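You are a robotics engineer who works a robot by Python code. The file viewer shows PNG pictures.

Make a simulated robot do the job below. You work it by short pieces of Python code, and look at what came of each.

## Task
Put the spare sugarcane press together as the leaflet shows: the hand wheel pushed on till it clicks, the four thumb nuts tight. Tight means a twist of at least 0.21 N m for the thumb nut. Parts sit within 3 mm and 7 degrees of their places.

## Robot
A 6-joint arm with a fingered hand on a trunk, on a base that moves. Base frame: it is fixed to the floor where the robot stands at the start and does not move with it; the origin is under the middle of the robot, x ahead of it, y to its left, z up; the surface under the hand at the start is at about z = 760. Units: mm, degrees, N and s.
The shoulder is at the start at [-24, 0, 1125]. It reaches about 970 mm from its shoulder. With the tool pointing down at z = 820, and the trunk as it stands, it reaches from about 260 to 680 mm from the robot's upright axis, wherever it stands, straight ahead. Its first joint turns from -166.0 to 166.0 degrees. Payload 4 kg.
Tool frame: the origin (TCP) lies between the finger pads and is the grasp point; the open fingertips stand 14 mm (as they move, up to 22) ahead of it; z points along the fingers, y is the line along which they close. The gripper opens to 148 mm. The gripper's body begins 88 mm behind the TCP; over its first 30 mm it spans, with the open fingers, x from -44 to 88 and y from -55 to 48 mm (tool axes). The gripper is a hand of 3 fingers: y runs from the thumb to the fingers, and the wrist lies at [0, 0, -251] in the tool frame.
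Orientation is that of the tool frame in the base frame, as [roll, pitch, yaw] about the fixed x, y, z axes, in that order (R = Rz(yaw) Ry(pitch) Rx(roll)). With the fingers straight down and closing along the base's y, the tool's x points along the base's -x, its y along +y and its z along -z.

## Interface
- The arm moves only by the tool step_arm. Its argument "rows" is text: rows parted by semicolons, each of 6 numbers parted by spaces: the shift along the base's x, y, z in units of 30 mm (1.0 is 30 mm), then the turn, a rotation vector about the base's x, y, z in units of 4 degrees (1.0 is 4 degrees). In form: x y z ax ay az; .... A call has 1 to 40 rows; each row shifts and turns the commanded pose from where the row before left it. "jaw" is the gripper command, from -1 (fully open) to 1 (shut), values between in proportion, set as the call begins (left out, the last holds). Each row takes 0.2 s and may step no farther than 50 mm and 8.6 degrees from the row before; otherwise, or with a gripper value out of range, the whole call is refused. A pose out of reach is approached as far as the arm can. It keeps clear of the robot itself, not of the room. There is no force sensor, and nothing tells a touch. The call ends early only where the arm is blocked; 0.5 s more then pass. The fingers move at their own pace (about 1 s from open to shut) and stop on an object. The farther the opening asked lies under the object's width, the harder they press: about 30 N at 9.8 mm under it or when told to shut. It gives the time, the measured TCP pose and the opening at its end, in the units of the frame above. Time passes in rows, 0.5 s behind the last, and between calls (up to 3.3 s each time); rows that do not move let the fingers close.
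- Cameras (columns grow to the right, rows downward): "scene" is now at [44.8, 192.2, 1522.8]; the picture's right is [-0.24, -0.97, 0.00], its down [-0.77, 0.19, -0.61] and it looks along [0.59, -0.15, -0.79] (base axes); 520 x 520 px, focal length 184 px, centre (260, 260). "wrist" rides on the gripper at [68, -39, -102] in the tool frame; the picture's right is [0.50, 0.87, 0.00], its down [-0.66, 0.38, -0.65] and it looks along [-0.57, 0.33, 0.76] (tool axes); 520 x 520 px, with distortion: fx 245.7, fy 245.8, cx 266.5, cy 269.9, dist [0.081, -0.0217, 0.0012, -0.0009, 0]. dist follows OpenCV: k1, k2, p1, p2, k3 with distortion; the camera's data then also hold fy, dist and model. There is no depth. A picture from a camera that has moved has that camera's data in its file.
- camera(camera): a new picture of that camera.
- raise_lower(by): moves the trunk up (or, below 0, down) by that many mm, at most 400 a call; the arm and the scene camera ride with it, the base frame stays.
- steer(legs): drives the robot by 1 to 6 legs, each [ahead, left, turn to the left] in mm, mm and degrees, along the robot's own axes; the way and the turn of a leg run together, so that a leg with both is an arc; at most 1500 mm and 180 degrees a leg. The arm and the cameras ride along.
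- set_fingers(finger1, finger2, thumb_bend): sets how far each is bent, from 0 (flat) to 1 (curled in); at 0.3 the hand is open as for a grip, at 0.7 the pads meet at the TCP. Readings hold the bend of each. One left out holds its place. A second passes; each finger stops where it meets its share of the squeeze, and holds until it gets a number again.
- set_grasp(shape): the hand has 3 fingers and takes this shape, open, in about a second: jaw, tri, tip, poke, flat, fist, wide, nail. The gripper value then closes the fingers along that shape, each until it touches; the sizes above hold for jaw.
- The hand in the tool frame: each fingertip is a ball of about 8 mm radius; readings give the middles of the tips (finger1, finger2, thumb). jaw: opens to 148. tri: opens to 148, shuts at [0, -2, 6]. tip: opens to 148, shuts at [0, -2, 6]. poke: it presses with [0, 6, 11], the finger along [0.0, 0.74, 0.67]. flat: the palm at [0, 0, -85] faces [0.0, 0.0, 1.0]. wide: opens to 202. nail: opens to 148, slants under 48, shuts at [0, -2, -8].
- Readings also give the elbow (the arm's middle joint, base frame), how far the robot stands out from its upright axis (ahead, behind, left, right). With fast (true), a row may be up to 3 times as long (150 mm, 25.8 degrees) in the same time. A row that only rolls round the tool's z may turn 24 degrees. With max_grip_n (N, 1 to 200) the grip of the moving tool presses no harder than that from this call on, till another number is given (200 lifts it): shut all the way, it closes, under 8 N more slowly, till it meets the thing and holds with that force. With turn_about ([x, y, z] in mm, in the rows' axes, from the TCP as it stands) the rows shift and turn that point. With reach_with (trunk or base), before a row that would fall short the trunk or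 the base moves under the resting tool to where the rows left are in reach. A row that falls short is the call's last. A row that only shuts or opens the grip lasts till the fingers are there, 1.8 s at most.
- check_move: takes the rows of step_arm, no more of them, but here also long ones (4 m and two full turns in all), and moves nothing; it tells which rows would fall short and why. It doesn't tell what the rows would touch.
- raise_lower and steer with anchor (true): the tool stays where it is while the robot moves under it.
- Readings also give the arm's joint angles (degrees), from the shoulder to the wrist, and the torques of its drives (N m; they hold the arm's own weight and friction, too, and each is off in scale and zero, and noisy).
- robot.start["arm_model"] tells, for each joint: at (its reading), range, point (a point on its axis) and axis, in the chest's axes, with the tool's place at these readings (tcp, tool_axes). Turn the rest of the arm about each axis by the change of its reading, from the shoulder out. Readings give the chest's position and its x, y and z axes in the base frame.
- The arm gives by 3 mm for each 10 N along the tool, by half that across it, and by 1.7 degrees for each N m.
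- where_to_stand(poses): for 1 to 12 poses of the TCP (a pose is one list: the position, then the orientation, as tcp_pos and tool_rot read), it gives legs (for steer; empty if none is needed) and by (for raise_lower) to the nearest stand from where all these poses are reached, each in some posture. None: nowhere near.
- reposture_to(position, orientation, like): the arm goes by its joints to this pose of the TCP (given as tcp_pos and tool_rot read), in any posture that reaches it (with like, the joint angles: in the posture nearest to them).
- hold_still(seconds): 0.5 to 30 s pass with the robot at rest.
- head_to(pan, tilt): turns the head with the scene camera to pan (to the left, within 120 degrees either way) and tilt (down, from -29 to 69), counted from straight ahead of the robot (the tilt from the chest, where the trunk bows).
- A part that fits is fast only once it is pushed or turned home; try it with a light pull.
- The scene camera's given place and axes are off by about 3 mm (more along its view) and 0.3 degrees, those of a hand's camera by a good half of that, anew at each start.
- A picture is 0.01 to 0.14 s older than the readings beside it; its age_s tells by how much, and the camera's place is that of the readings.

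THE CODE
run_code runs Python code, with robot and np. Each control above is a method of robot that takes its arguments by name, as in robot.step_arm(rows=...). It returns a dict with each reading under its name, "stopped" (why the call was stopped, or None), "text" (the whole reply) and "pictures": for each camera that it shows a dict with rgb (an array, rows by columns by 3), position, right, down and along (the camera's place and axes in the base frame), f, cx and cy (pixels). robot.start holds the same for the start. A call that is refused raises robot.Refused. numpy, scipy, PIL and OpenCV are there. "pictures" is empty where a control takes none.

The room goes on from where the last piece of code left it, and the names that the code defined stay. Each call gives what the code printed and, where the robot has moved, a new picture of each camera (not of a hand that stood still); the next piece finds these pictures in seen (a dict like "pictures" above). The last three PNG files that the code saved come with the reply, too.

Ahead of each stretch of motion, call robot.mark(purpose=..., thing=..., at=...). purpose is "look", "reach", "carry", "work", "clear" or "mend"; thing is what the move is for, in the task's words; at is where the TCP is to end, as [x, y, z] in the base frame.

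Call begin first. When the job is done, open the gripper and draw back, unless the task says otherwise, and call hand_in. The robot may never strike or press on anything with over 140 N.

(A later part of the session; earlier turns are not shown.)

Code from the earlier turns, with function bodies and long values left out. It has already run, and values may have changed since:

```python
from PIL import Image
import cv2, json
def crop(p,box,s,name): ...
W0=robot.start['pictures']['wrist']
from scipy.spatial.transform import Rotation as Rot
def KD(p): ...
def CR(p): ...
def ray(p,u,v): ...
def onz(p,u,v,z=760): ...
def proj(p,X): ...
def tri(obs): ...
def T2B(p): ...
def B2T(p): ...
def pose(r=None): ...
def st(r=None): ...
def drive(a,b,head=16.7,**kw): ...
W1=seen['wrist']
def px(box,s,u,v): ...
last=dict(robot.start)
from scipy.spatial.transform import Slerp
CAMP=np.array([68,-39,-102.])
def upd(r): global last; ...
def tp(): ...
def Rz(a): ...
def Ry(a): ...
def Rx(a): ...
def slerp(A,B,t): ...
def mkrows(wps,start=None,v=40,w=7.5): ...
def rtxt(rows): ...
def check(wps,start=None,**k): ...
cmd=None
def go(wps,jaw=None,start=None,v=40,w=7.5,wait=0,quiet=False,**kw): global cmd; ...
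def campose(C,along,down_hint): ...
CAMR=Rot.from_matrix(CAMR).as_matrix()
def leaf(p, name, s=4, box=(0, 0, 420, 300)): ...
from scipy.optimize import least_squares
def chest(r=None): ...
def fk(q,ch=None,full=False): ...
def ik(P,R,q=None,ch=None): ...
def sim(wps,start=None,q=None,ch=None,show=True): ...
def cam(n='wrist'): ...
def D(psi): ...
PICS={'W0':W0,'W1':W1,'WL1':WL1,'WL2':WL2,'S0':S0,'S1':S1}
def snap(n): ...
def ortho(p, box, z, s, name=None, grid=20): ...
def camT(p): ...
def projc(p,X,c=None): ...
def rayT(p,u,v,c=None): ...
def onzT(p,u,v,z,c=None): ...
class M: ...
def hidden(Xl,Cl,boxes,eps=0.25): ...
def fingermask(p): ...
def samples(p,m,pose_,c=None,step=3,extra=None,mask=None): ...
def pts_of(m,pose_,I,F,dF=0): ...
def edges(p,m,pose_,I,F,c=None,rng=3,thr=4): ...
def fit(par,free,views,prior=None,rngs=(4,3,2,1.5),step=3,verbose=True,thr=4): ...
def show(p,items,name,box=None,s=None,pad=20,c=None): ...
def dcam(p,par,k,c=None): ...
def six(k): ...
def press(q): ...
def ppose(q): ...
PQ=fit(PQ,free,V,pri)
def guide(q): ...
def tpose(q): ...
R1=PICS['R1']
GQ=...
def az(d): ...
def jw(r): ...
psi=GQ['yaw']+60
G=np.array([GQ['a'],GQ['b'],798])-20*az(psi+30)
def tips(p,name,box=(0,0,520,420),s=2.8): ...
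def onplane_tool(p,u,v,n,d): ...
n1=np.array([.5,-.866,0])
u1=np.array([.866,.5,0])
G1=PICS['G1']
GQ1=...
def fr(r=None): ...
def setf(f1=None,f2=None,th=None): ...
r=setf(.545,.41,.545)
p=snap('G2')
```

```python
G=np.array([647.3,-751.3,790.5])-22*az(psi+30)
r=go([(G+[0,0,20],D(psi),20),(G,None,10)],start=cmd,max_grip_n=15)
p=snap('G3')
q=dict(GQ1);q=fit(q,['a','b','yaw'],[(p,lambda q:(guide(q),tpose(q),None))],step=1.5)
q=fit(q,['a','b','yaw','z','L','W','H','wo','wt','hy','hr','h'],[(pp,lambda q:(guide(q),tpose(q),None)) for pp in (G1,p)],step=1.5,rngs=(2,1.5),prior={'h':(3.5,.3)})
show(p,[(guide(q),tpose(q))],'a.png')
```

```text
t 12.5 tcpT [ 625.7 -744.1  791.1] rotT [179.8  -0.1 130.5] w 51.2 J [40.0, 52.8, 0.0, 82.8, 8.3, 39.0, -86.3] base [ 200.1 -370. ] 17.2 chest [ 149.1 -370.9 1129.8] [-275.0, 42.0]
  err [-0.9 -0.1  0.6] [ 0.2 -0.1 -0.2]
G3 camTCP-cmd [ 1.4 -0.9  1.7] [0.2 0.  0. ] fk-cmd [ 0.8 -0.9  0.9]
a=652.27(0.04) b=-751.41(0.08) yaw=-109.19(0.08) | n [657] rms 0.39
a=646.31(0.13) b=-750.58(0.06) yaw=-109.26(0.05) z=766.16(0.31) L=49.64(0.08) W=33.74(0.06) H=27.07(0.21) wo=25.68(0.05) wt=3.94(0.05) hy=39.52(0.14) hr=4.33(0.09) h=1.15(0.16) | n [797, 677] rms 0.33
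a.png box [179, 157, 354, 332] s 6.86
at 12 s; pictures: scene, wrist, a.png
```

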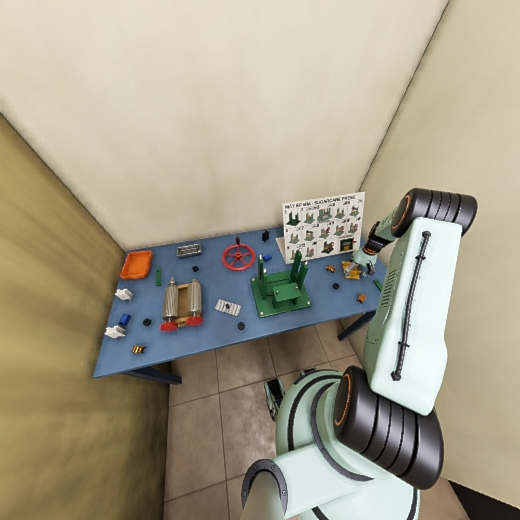

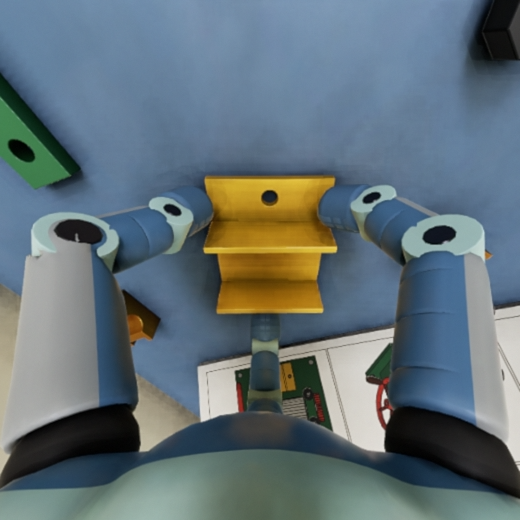

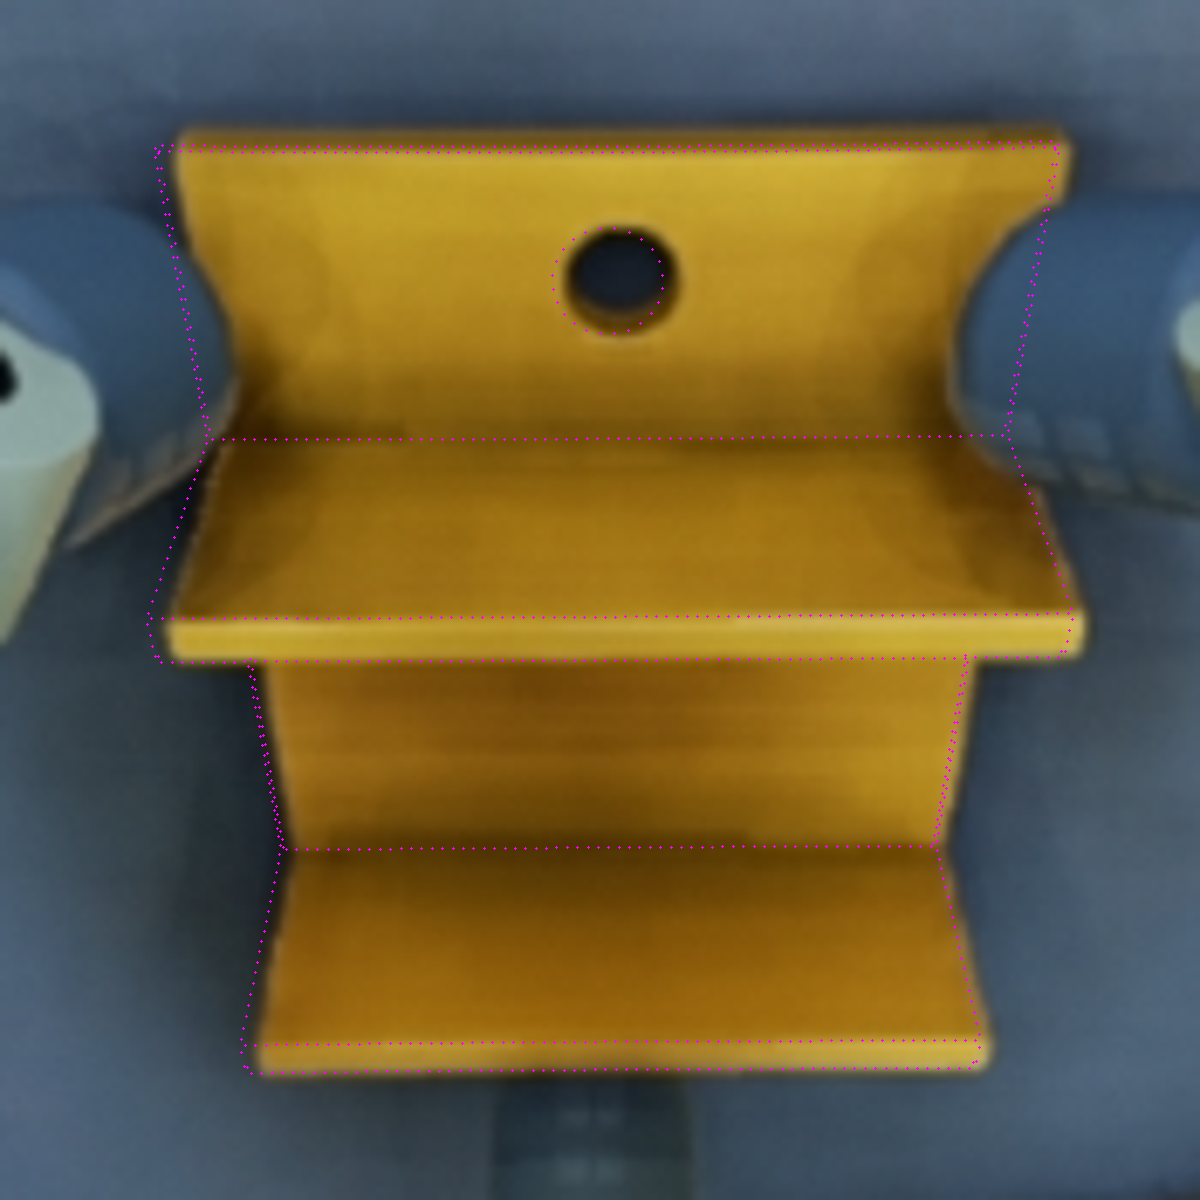

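```python
r=setf(.64,.49,.64)
p=snap('G4')
GQ.update(L=50,W=34,H=30.5,wo=26,wt=4,hy=40,hr=4.4,h=3.5)
def ipose(q,k=''): return np.array([q[k+'x'],q[k+'y'],q[k+'z']]),Rot.from_rotvec(np.radians([q[k+'u'],q[k+'v'],q[k+'w']])).as_matrix()
def intool(p,model,t,R,rngs=(4,3,2,1.5),prior=None,name=None,**o):
    q=dict(x=t[0],y=t[1],z=t[2],u=0,v=0,w=0)
    def fn(q):
        a,b=ipose(q);return model,(a,b@R),(CAMP,CAMR)
    q=fit(q,list(q),[(p,fn,o)],step=1.5,rngs=rngs,prior=prior or dict(u=5,v=5,w=5))
    if name: show(p,[fn(q)],name)
    return fn(q)[1]
def rel(ps,tool=None):
    P,R=tool or cmd;return R.T@(ps[0]-P),R.T@ps[1]
gm=guide(GQ)
t,R=rel((np.array([647.3,-751.3,760]),Rz(-109.3)))
print(t)
H3=intool(PICS['G3'],gm,t,R)
H=intool(p,gm,*H3,name='a.png')
```

```text
bend [0.65, 0.45, 0.64] r,z [[18.6, 5.2], [55.3, 6.5], [18.4, 6.1]] w 16.2
G4 camTCP-cmd [ 1.4 -0.7  1.6] [0.2 0.  0. ] fk-cmd [ 0.8 -1.   0.9]
[-19.1  11.   30.5]
x=-16.75(0.06) y=11.70(0.06) z=30.52(0.09) u=0.17(0.15) v=-0.29(0.12) w=0.05(0.09) | n [663] rms 0.24
x=-17.97(0.12) y=10.87(0.17) z=31.86(0.12) u=0.02(0.31) v=-0.70(0.20) w=0.97(0.21) | n [341] rms 0.23
a.png box [181, 154, 354, 331] s 6.78
at 14 s; pictures: scene, wrist, a.png
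```

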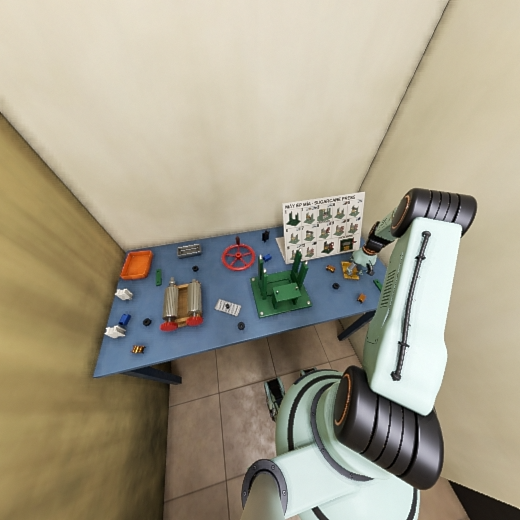

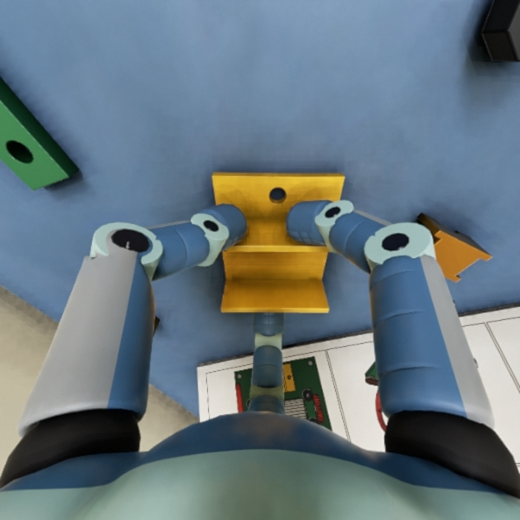

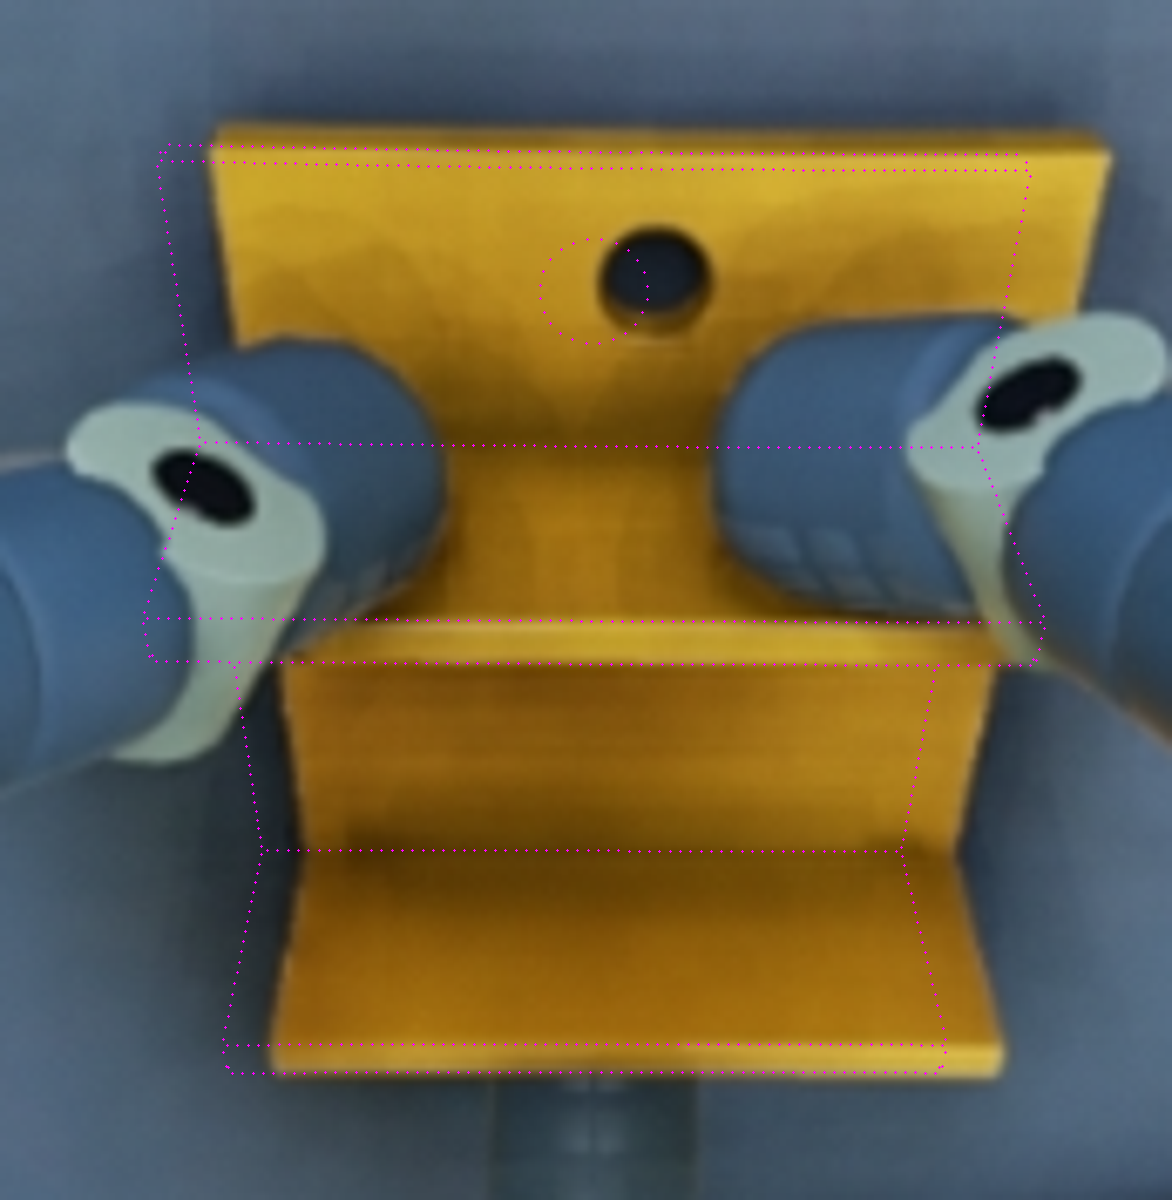

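```python
H=intool(p,gm,H3[0]+4.3*np.array([.5,.866,0]),H3[1],name='a.png',rngs=(6,4,3,2,1.5))
print(H[0],Rot.from_matrix(H[1]).as_euler('xyz',degrees=True))
PQ.update(zb=770)
def toolfor(H,t,R):
    Rt=R@H[1].T;return np.array(t,float)-Rt@H[0],Rt
tgt=np.array([PQ['ca']+PQ['pa'],PQ['cb'],PQ['zf']])
Pg,Rg=toolfor(H,tgt,Rz(180));print(tgt,Pg,Rot.from_matrix(Rg).as_euler('xyz',degrees=True),Pg+Rg@CAMP)
```

```text
x=-13.21(0.08) y=13.97(0.09) z=29.54(0.10) u=0.19(0.28) v=0.58(0.18) w=0.84(0.15) | n [471] rms 0.25
a.png box [189, 152, 366, 332] s 6.67
[-13.2  14.   29.5] [ 179.6    0.2 -119.2]
[ 549.5 -367.6  875.9] [ 543.7 -349.1  905.3] [179.6   0.3  60.8] [ 542.4 -269.9 1006.7]
at 14 s; pictures: a.png
```

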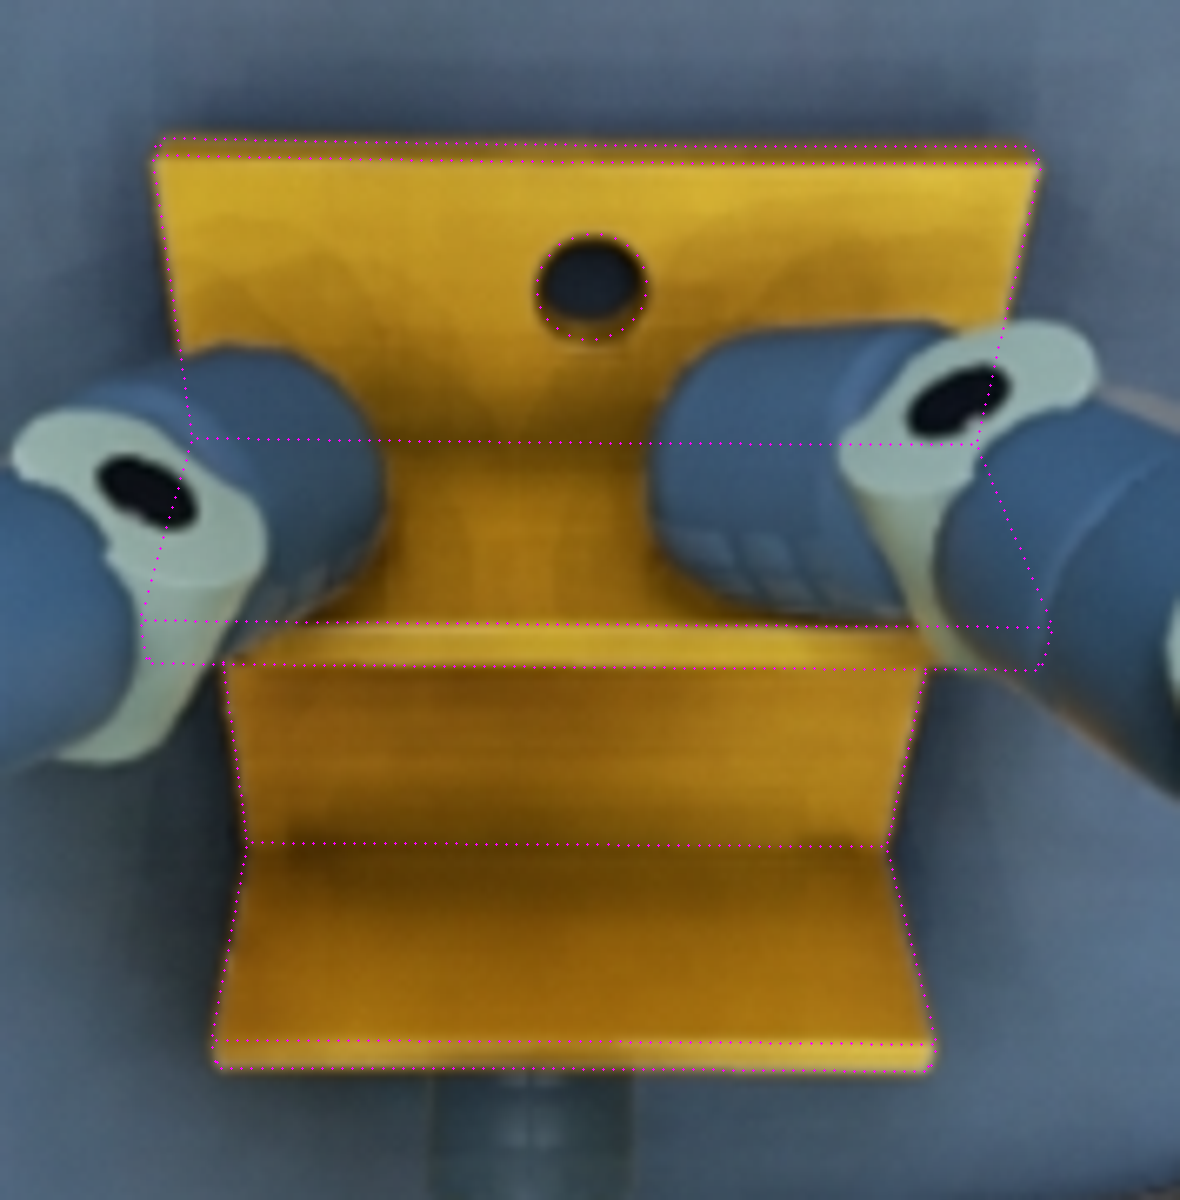

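```python
def smooth(wps,start=None,v=35,w=7,blend=40,vend=12):
    """round the corners of a polyline of poses; returns one waypoint per row"""
    P0,R0=start or cmd
    Ps=[np.array(P0,float)];Rs=[R0]
    for wp in wps: Ps.append(np.array(wp[0],float));Rs.append(Rs[-1] if wp[1] is None else wp[1])
    L=[max(np.linalg.norm(Ps[i+1]-Ps[i]),np.degrees(Rot.from_matrix(Rs[i+1]@Rs[i].T).magnitude())*v/w,1e-3) for i in range(len(wps))]
    S=np.r_[0,np.cumsum(L)];sl=Slerp(S,Rot.from_matrix(Rs));Pa=np.array(Ps)
    def lin(s): return np.array([np.interp(s,S,Pa[:,k]) for k in range(3)])
    def at(s):
        for i in range(1,len(S)-1):
            b=min(blend,L[i-1]*.45,L[i]*.45)
            if abs(s-S[i])<b:
                t=(s-S[i]+b)/(2*b);return (1-t)**2*lin(S[i]-b)+2*t*(1-t)*Pa[i]+t*t*lin(S[i]+b)
        return lin(s)
    ss=[];s=0;vv=vend
    while s<S[-1]-1e-6:
        vv=min(v,vv*1.6 if ss else vend,max(vend,(S[-1]-s)*.45));s+=vv;ss.append(s)
    ss=np.array(ss)*S[-1]/ss[-1]
    return [(at(s),sl(min(s,S[-1])).as_matrix(),50) for s in ss]
def flow(wps,v=35,w=7,blend=40,vend=12,**kw):
    return go(smooth(wps,cmd,v,w,blend,vend),start=cmd,w=8.5,**kw)
wps=[(cmd[0]+[0,0,45],None),([545,-600,935],slerp(cmd[1],Rg,.7)),([505,-440,950],Rg),([520,-349,948],Rg),(Pg+[0,0,28],Rg)]
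sim(wps)
robot.mark(purpose='carry',thing='yellow feed guide',at=T2B(Pg).tolist())
r=flow(wps)
p=snap('G5');print(fr())
H=intool(p,gm,*H)
def camcmd(p):
    P,R=p['cmd'];return P+R@CAMP,R@CAMR
def locate(p,held=None,name=None,model=None,rngs=(6,4,3,2,1.5),extra=None,c0=None,box=None,prior=(3,.5)):
    """tool pose in the press-model world from one wrist picture"""
    q={k:0. for k in six('A')};m=model or press(PQ);ps=ppose(PQ);c=c0 or camT(p)
    ex=list(extra or [])
    if held is not None:
        Rt=c[1]@CAMR.T;Pt=c[0]-Rt@CAMP;ex.append((held[0],(Pt+Rt@held[1][0],Rt@held[1][1])))
    q=fit(q,list(q),[(p,lambda q:(m,ps,dcam(p,q,'A',c)),dict(extra=ex))],rngs=rngs,prior={k:prior[0] if k[1] in 'xyz' else prior[1] for k in q})
    cc=dcam(p,q,'A',c);Rt=cc[1]@CAMR.T;Pt=cc[0]-Rt@CAMP;p['loc']=(Pt,Rt);p['cloc']=cc
    print('tool',Pt,'tool-cmd',(Pt-p['cmd'][0]).round(2).tolist(),Rot.from_matrix(Rt@p['cmd'][1].T).as_rotvec(degrees=True).round(2).tolist())
    it=[(m,ps,cc)]
    if held is not None:
        hp=(Pt+Rt@held[1][0],Rt@held[1][1]);it.append((held[0],hp,cc));p['hp']=hp
        print('held rel press',(ps[1].T@(hp[0]-ps[0])).round(2).tolist(),Rot.from_matrix(ps[1].T@hp[1]).as_euler('xyz',degrees=True).round(2).tolist())
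    if name: show(p,it,name,box=box)
    return Pt,Rt
locate(p,(gm,H),'a.png');
```

```text
[ 626.5 -744.   835.5] [ 40.3  47.8  84.5   7.6  42.3 -85.9] 
[ 545. -600.  935.] [ 33.2  19.8 118.4   7.   35.4 -30. ] 
[ 505. -440.  950.] [ 12.7   6.3 136.1   2.6  29.9  14.8] 
[ 520. -349.  948.] [ -3.6   7.4 134.6  -1.8  30.2  34.8] 
[ 543.7 -349.1  933.3] [ -3.3  12.  130.9  -1.8  29.4  34.5] 
t 18.2 tcpT [ 542.7 -349.1  935.3] rotT [179.3   0.1  60.7] w 8.3 J [-3.3, 11.9, 0.0, 131.1, -1.9, 28.9, 34.6] base [ 200.1 -370. ] 17.2 chest [ 149.1 -371.  1129.8] [-275.0, 42.0]
  err [-1.  0.  2.] [-0.  -0.4 -0.1]
G5 camTCP-cmd [ 0.   0.4 -0.4] [ 0.  -0.3  0. ] fk-cmd [ 0.5 -0.5 -0.1]
[[15.7  5. ]
 [57.3  5.3]
 [12.5  3.8]]
x=-11.70(0.16) y=10.22(0.19) z=25.70(0.19) u=6.54(0.43) v=-3.62(0.27) w=3.21(0.33) | n [333] rms 0.30
Ax=-2.57(0.13) Ay=-1.89(0.11) Az=1.82(0.16) Au=-0.08(0.04) Av=-0.20(0.03) Aw=0.26(0.04) | n [337] rms 0.26
tool [ 541.8 -350.7  934.8] tool-cmd [-1.83, -1.61, 1.54] [-0.05, -0.56, 0.28]
held rel press [-86.19, 1.4, 909.28] [0.21, -6.89, 177.11]
a.png box [189, 0, 520, 458] s 2.62
at 18 s; pictures: scene, wrist, a.png
```

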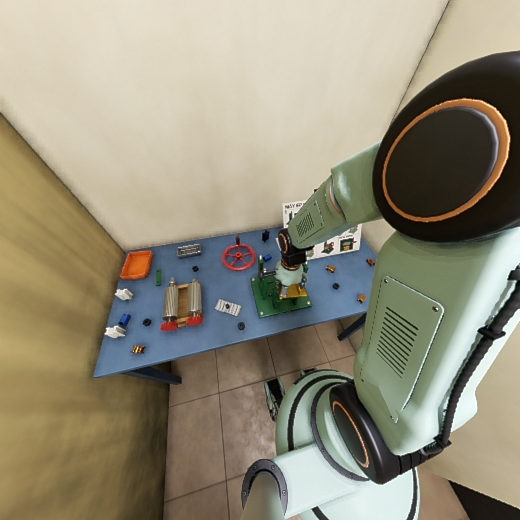

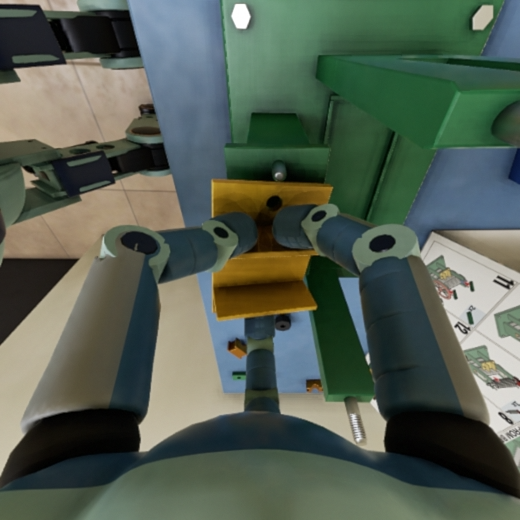

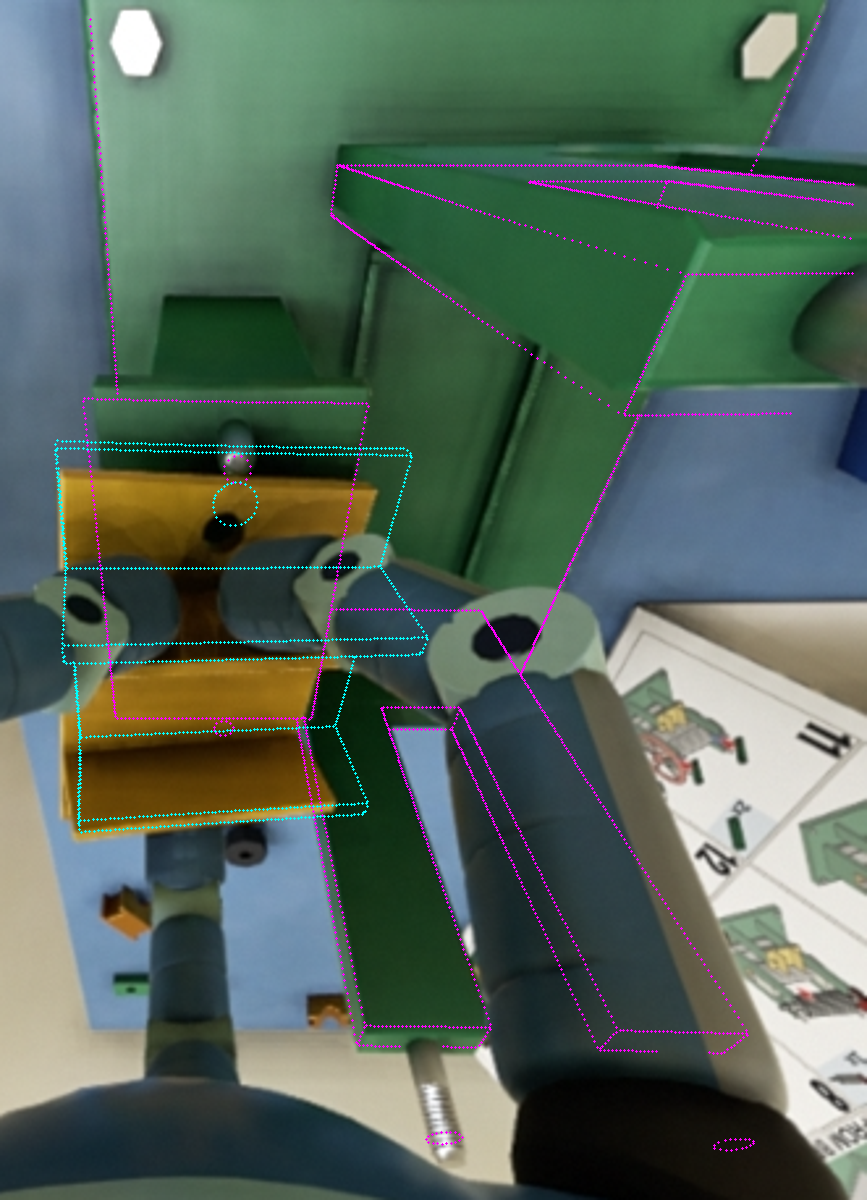

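```python
print(last['text'])
def gcrop(p,box,s,name,gamma=1,tick=10):
    im=np.array(Image.fromarray(p['rgb']).crop(box).resize((int((box[2]-box[0])*s),int((box[3]-box[1])*s)),Image.BICUBIC))
    im=(255*(im/255.)**gamma).astype(np.uint8)
    for u in range(-(-box[0]//tick)*tick,box[2],tick):
        x=int((u-box[0]+.5)*s);cv2.line(im,(x,0),(x,8),(255,255,0),1);cv2.putText(im,str(u),(x-12,20),0,.38,(255,255,0),1)
    for v in range(-(-box[1]//tick)*tick,box[3],tick):
        y=int((v-box[1]+.5)*s);cv2.line(im,(0,y),(8,y),(255,255,0),1);cv2.putText(im,str(v),(10,y+4),0,.38,(255,255,0),1)
    Image.fromarray(im).save(name)
    global CB;CB[name]=(box,s)
CB={}
def uv(name,x,y): b,s=CB[name];return np.array([b[0]+x/s-.5,b[1]+y/s-.5])
gcrop(p,(190,130,360,340),6,'a.png',.7)
gcrop(p,(200,0,520,460),3,'b.png',.7,20)
```

```text
t: 18.2
tcp_pos: [620.1, -178.4, 935.3]
tool_rot: [179.3, 0.1, 77.4]
grip_width: 8.3
shape: fingers
bend: [0.67, 0.43, 0.65]
fingertips: [[14.9, 5.1, 5.0], [-51.9, 24.2, 5.3], [0.0, -12.5, 3.8]]
joint angles: [-3.3, 11.9, 0.0, 131.1, -1.9, 28.9, 34.6]
joint torques: [0.04, -13.86, 2.15, -4.29, -0.26, -0.2, -0.03]
elbow: [426.1, -247.6, 1465.8]
joints allow a turn about the tool's z of: [130.0, -200.0]
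trunk travel left (down, up): [-275.0, 42.0]
robot x, y, heading: [298.0, -296.9, 17.2]
stands out: [395.0, 278.0, 349.0, 260.0]
chest position: [249.4, -312.5, 1129.8]
chest axes: [[0.9471, 0.2925, -0.1322], [-0.2951, 0.9555, 0.0], [0.1263, 0.039, 0.9912]]
head pan, tilt: [-13.8, 52.5]
at 18 s; pictures: a.png, b.png
```

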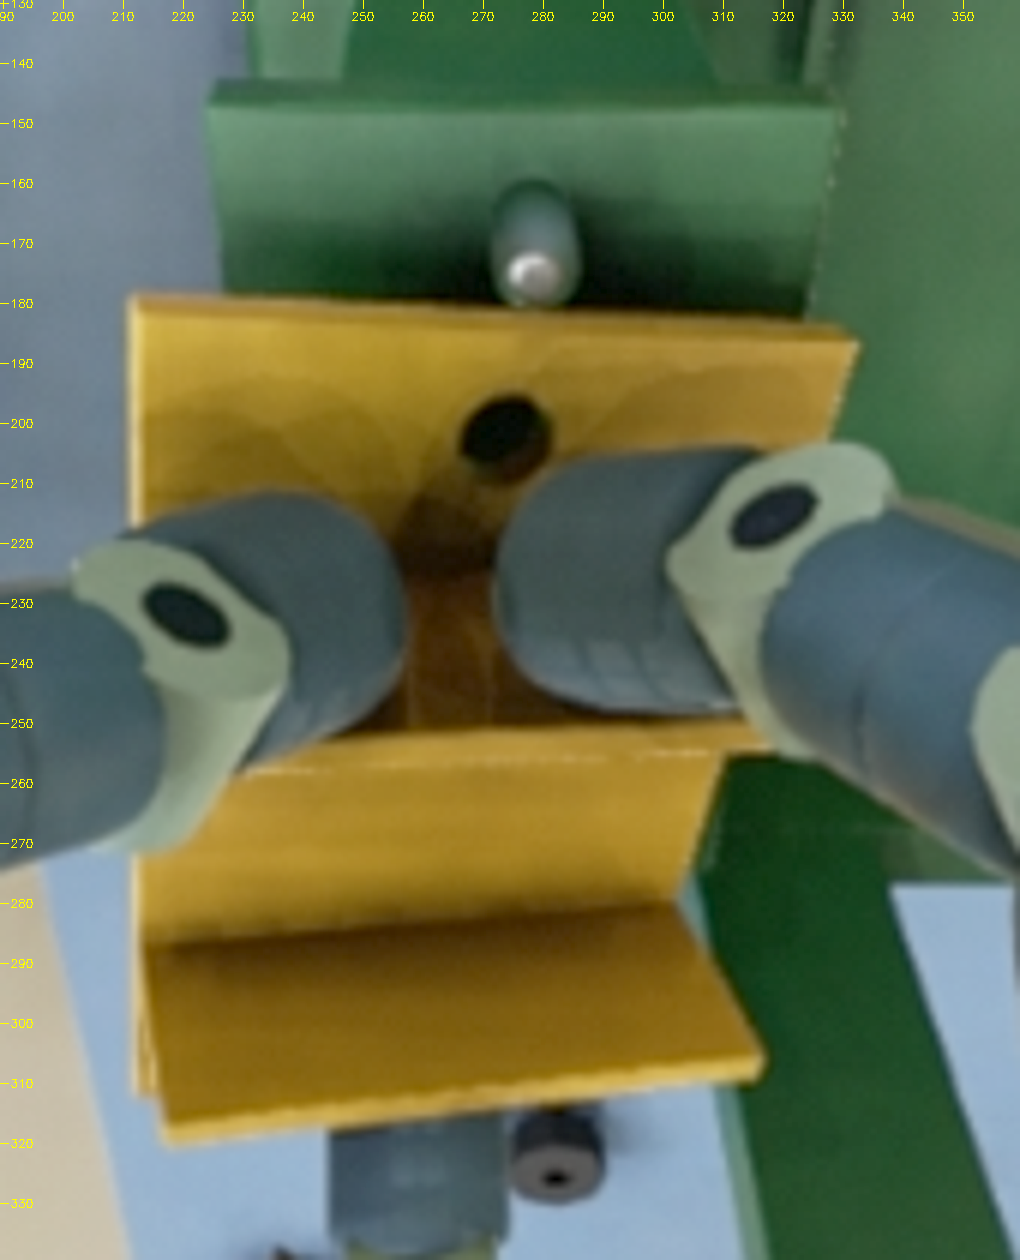

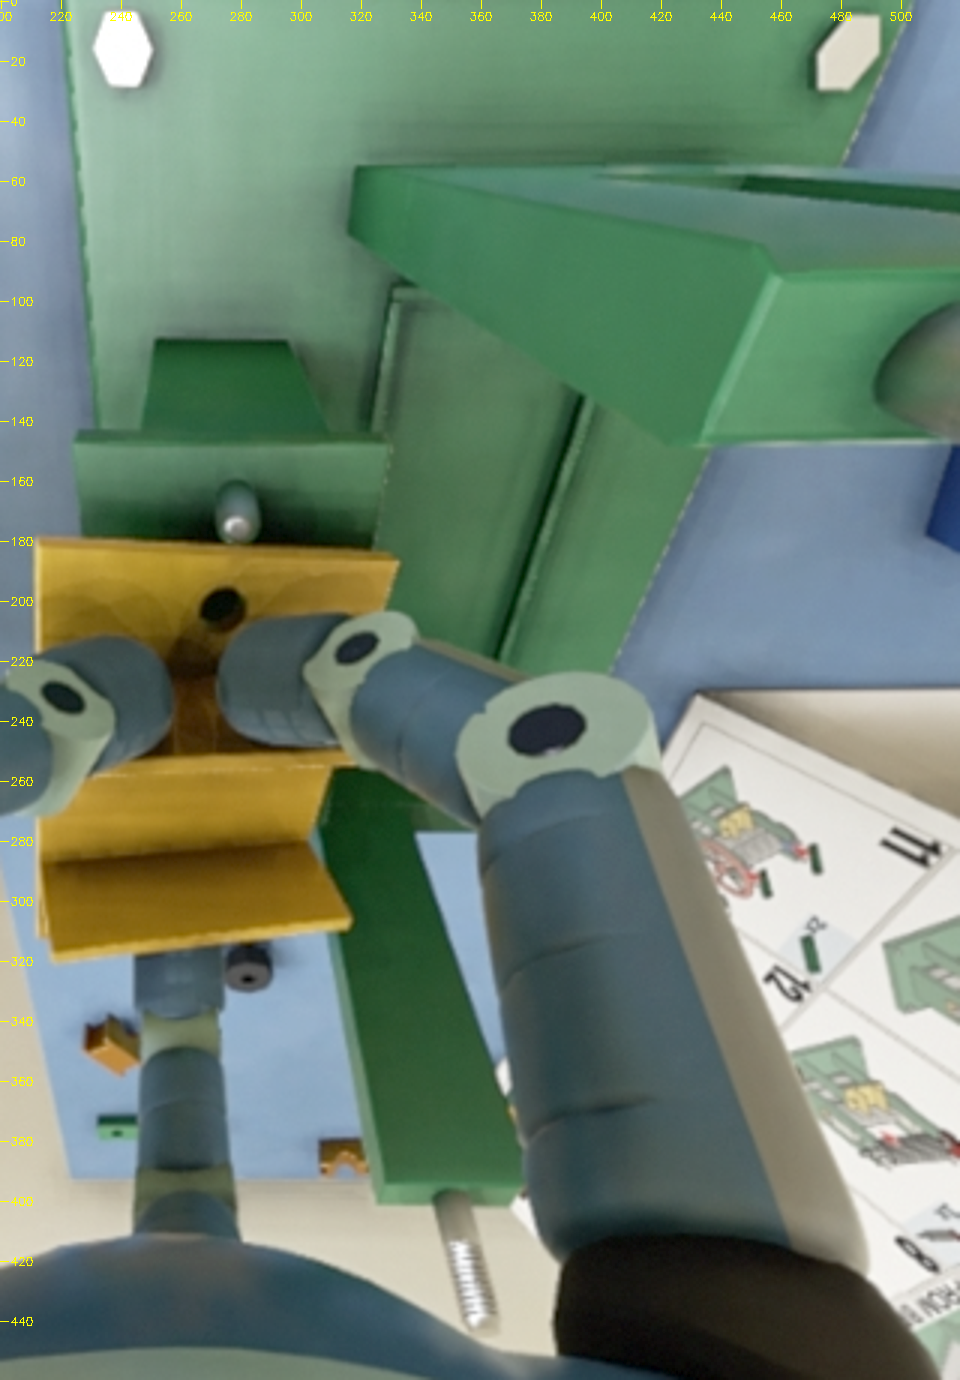

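```python
def pnp(p,X,U,t,R,c=(CAMP,CAMR)):
    def f(x): return (projc(p,np.array(X,float)@(Rot.from_rotvec(x[3:]).as_matrix()@R).T+x[:3],c)-np.array(U)).ravel()
    s=least_squares(f,np.r_[t,0,0,0]);print('pnp res',s.fun.round(1))
    return s.x[:3],Rot.from_rotvec(s.x[3:]).as_matrix()@R
X=[(34,-50,3.5),(-34,-50,3.5),(0,-40,3.5),(34,22,3.5),(-34,22,3.5),(34,22,30.5),(-34,22,30.5),(-34,26,30.5)]
U=[uv('a.png',*x) for x in [(135,308),(858,345),(507,440),(145,945),(678,902),(168,1128),(765,1055),(757,1080)]]
H=pnp(p,X,U,*H);H=intool(p,gm,*H,rngs=(2,1.5))
print(H[0],Rot.from_matrix(H[1]).as_euler('xyz',degrees=True))
# press points: name, function of params, pixel
def PP(q):
    go_=q['gi']+q['t']
    return [(-q['po'],go_,q['zb']),(-q['po'],q['gi'],q['zb']),(q['f0'],q['fh'],q['zf']),(q['f1'],q['fh'],q['zf']),(q['pa'],q['pb'],q['zp']),(-q['po'],-q['gi'],q['zt']),(-q['sh'],-q['gi'],q['zs']),(-q['sa'],-q['gi']-6,q['zu']),(-q['po'],go_-1.5,q['zt']),(-q['po'],q['gi']+1.5,q['zt'])]
U=[uv('b.png',356,167),uv('b.png',348,232),uv('a.png',207,107),uv('a.png',842,107),uv('a.png',535,270),uv('b.png',377,1200),uv('b.png',415,832),uv('b.png',482,1327),uv('b.png',778,280),uv('b.png',703,441)]
ps=ppose(PQ)
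print((projc(p,np.array(PP(PQ))@ps[1].T+ps[0])-np.array(U)).round(1).tolist())
print((projc(p,np.array(PP(PQ))@ps[1].T+ps[0],camcmd(p))-np.array(U)).round(1).tolist())
```

```text
pnp res [ 0.8  0.9 -0.4 -0.2 -0.1 -0.5 -1.2 -0.3  0.3 -0.3 -0.5 -0.2  0.6  0.3  0.4  0. ]
x=-21.38(0.10) y=9.97(0.16) z=31.06(0.14) u=-0.13(0.27) v=1.27(0.19) w=-0.17(0.21) | n [420] rms 0.34
[-21.4  10.   31.1] [-179.    14.5 -111.7]
[[-3.0, 10.7], [-2.6, 8.2], [-6.9, 9.1], [-3.8, 10.4], [-2.8, 9.0], [0.3, -3.9], [-4.9, -4.8], [-4.5, -2.6], [-20.8, 29.6], [-12.8, 15.1]]
[[-1.7, 9.9], [-1.4, 7.4], [-6.3, 8.0], [-3.1, 9.5], [-2.3, 8.0], [0.1, -4.5], [-4.2, -5.1], [-4.9, -3.0], [-21.1, 27.5], [-13.1, 13.3]]
at 18 s; pictures: none, as the robot has not moved
```

```python
G5=p
def pw(q,X): ps=ppose(q);return np.array(X,float)@ps[1].T+ps[0]
def f(x):
    q=dict(PQ);q.update(zip(fr_,x))
    return np.r_[(projc(G5,pw(q,PP(q)),dcam(G5,q,'C'))-np.array(U)).ravel(),[(q[k]-PQ[k])/sg[k] for k in fr_]]
for k in six('C'): PQ[k]=0
sg=dict(ca=3,cb=3,yaw=.3,zb=5,gi=3,t=1,sh=1,po=2,zt=4,zs=5,zu=4,pa=2,pb=2,zp=5,f0=2,f1=2,fh=2,zf=5,Cx=1,Cy=1,Cz=1,Cu=.3,Cv=.3,Cw=.3);fr_=list(sg)
s=least_squares(f,[PQ[k] for k in fr_]);print(dict(zip(fr_,s.x.round(1).tolist())));print(s.fun[:20])
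Q2=dict(PQ);Q2.update(zip(fr_,s.x))
show(G5,[(press(Q2),ppose(Q2),dcam(G5,Q2,'C'))],'a.png')
show(W1,[(press(Q2),ppose(Q2),None)],'b.png')
show(W0,[(press(Q2),ppose(Q2),None)],'c.png',box=(0,80,200,330))
```

```text
{'ca': 633.2, 'cb': -365.5, 'yaw': -0.2, 'zb': 771.6, 'gi': 75.8, 't': 13.4, 'sh': 15.5, 'po': 50.0, 'zt': 967.1, 'zs': 849.3, 'zu': 987.7, 'pa': -83.0, 'pb': 41.0, 'zp': 888.1, 'f0': -116.0, 'f1': -51.9, 'fh': 50.8, 'zf': 871.7, 'Cx': -0.2, 'Cy': -0.2, 'Cz': -0.3, 'Cu': -0.1, 'Cv': 0.3, 'Cw': 0.0}
[-0.3 -0.3 -0.3  0.5 -0.2 -0.7  0.1  0.9  0.1  0.2  0.7 -0.1 -0.2 -0.4 -0.3  0.  -0.4  0.1  0.5 -0.3]
a.png box [203, 0, 520, 467] s 2.57
b.png box [133, 0, 415, 234] s 4.26
c.png box [0, 80, 200, 330] s 4.8
at 18 s; pictures: a.png, b.png, c.png
```

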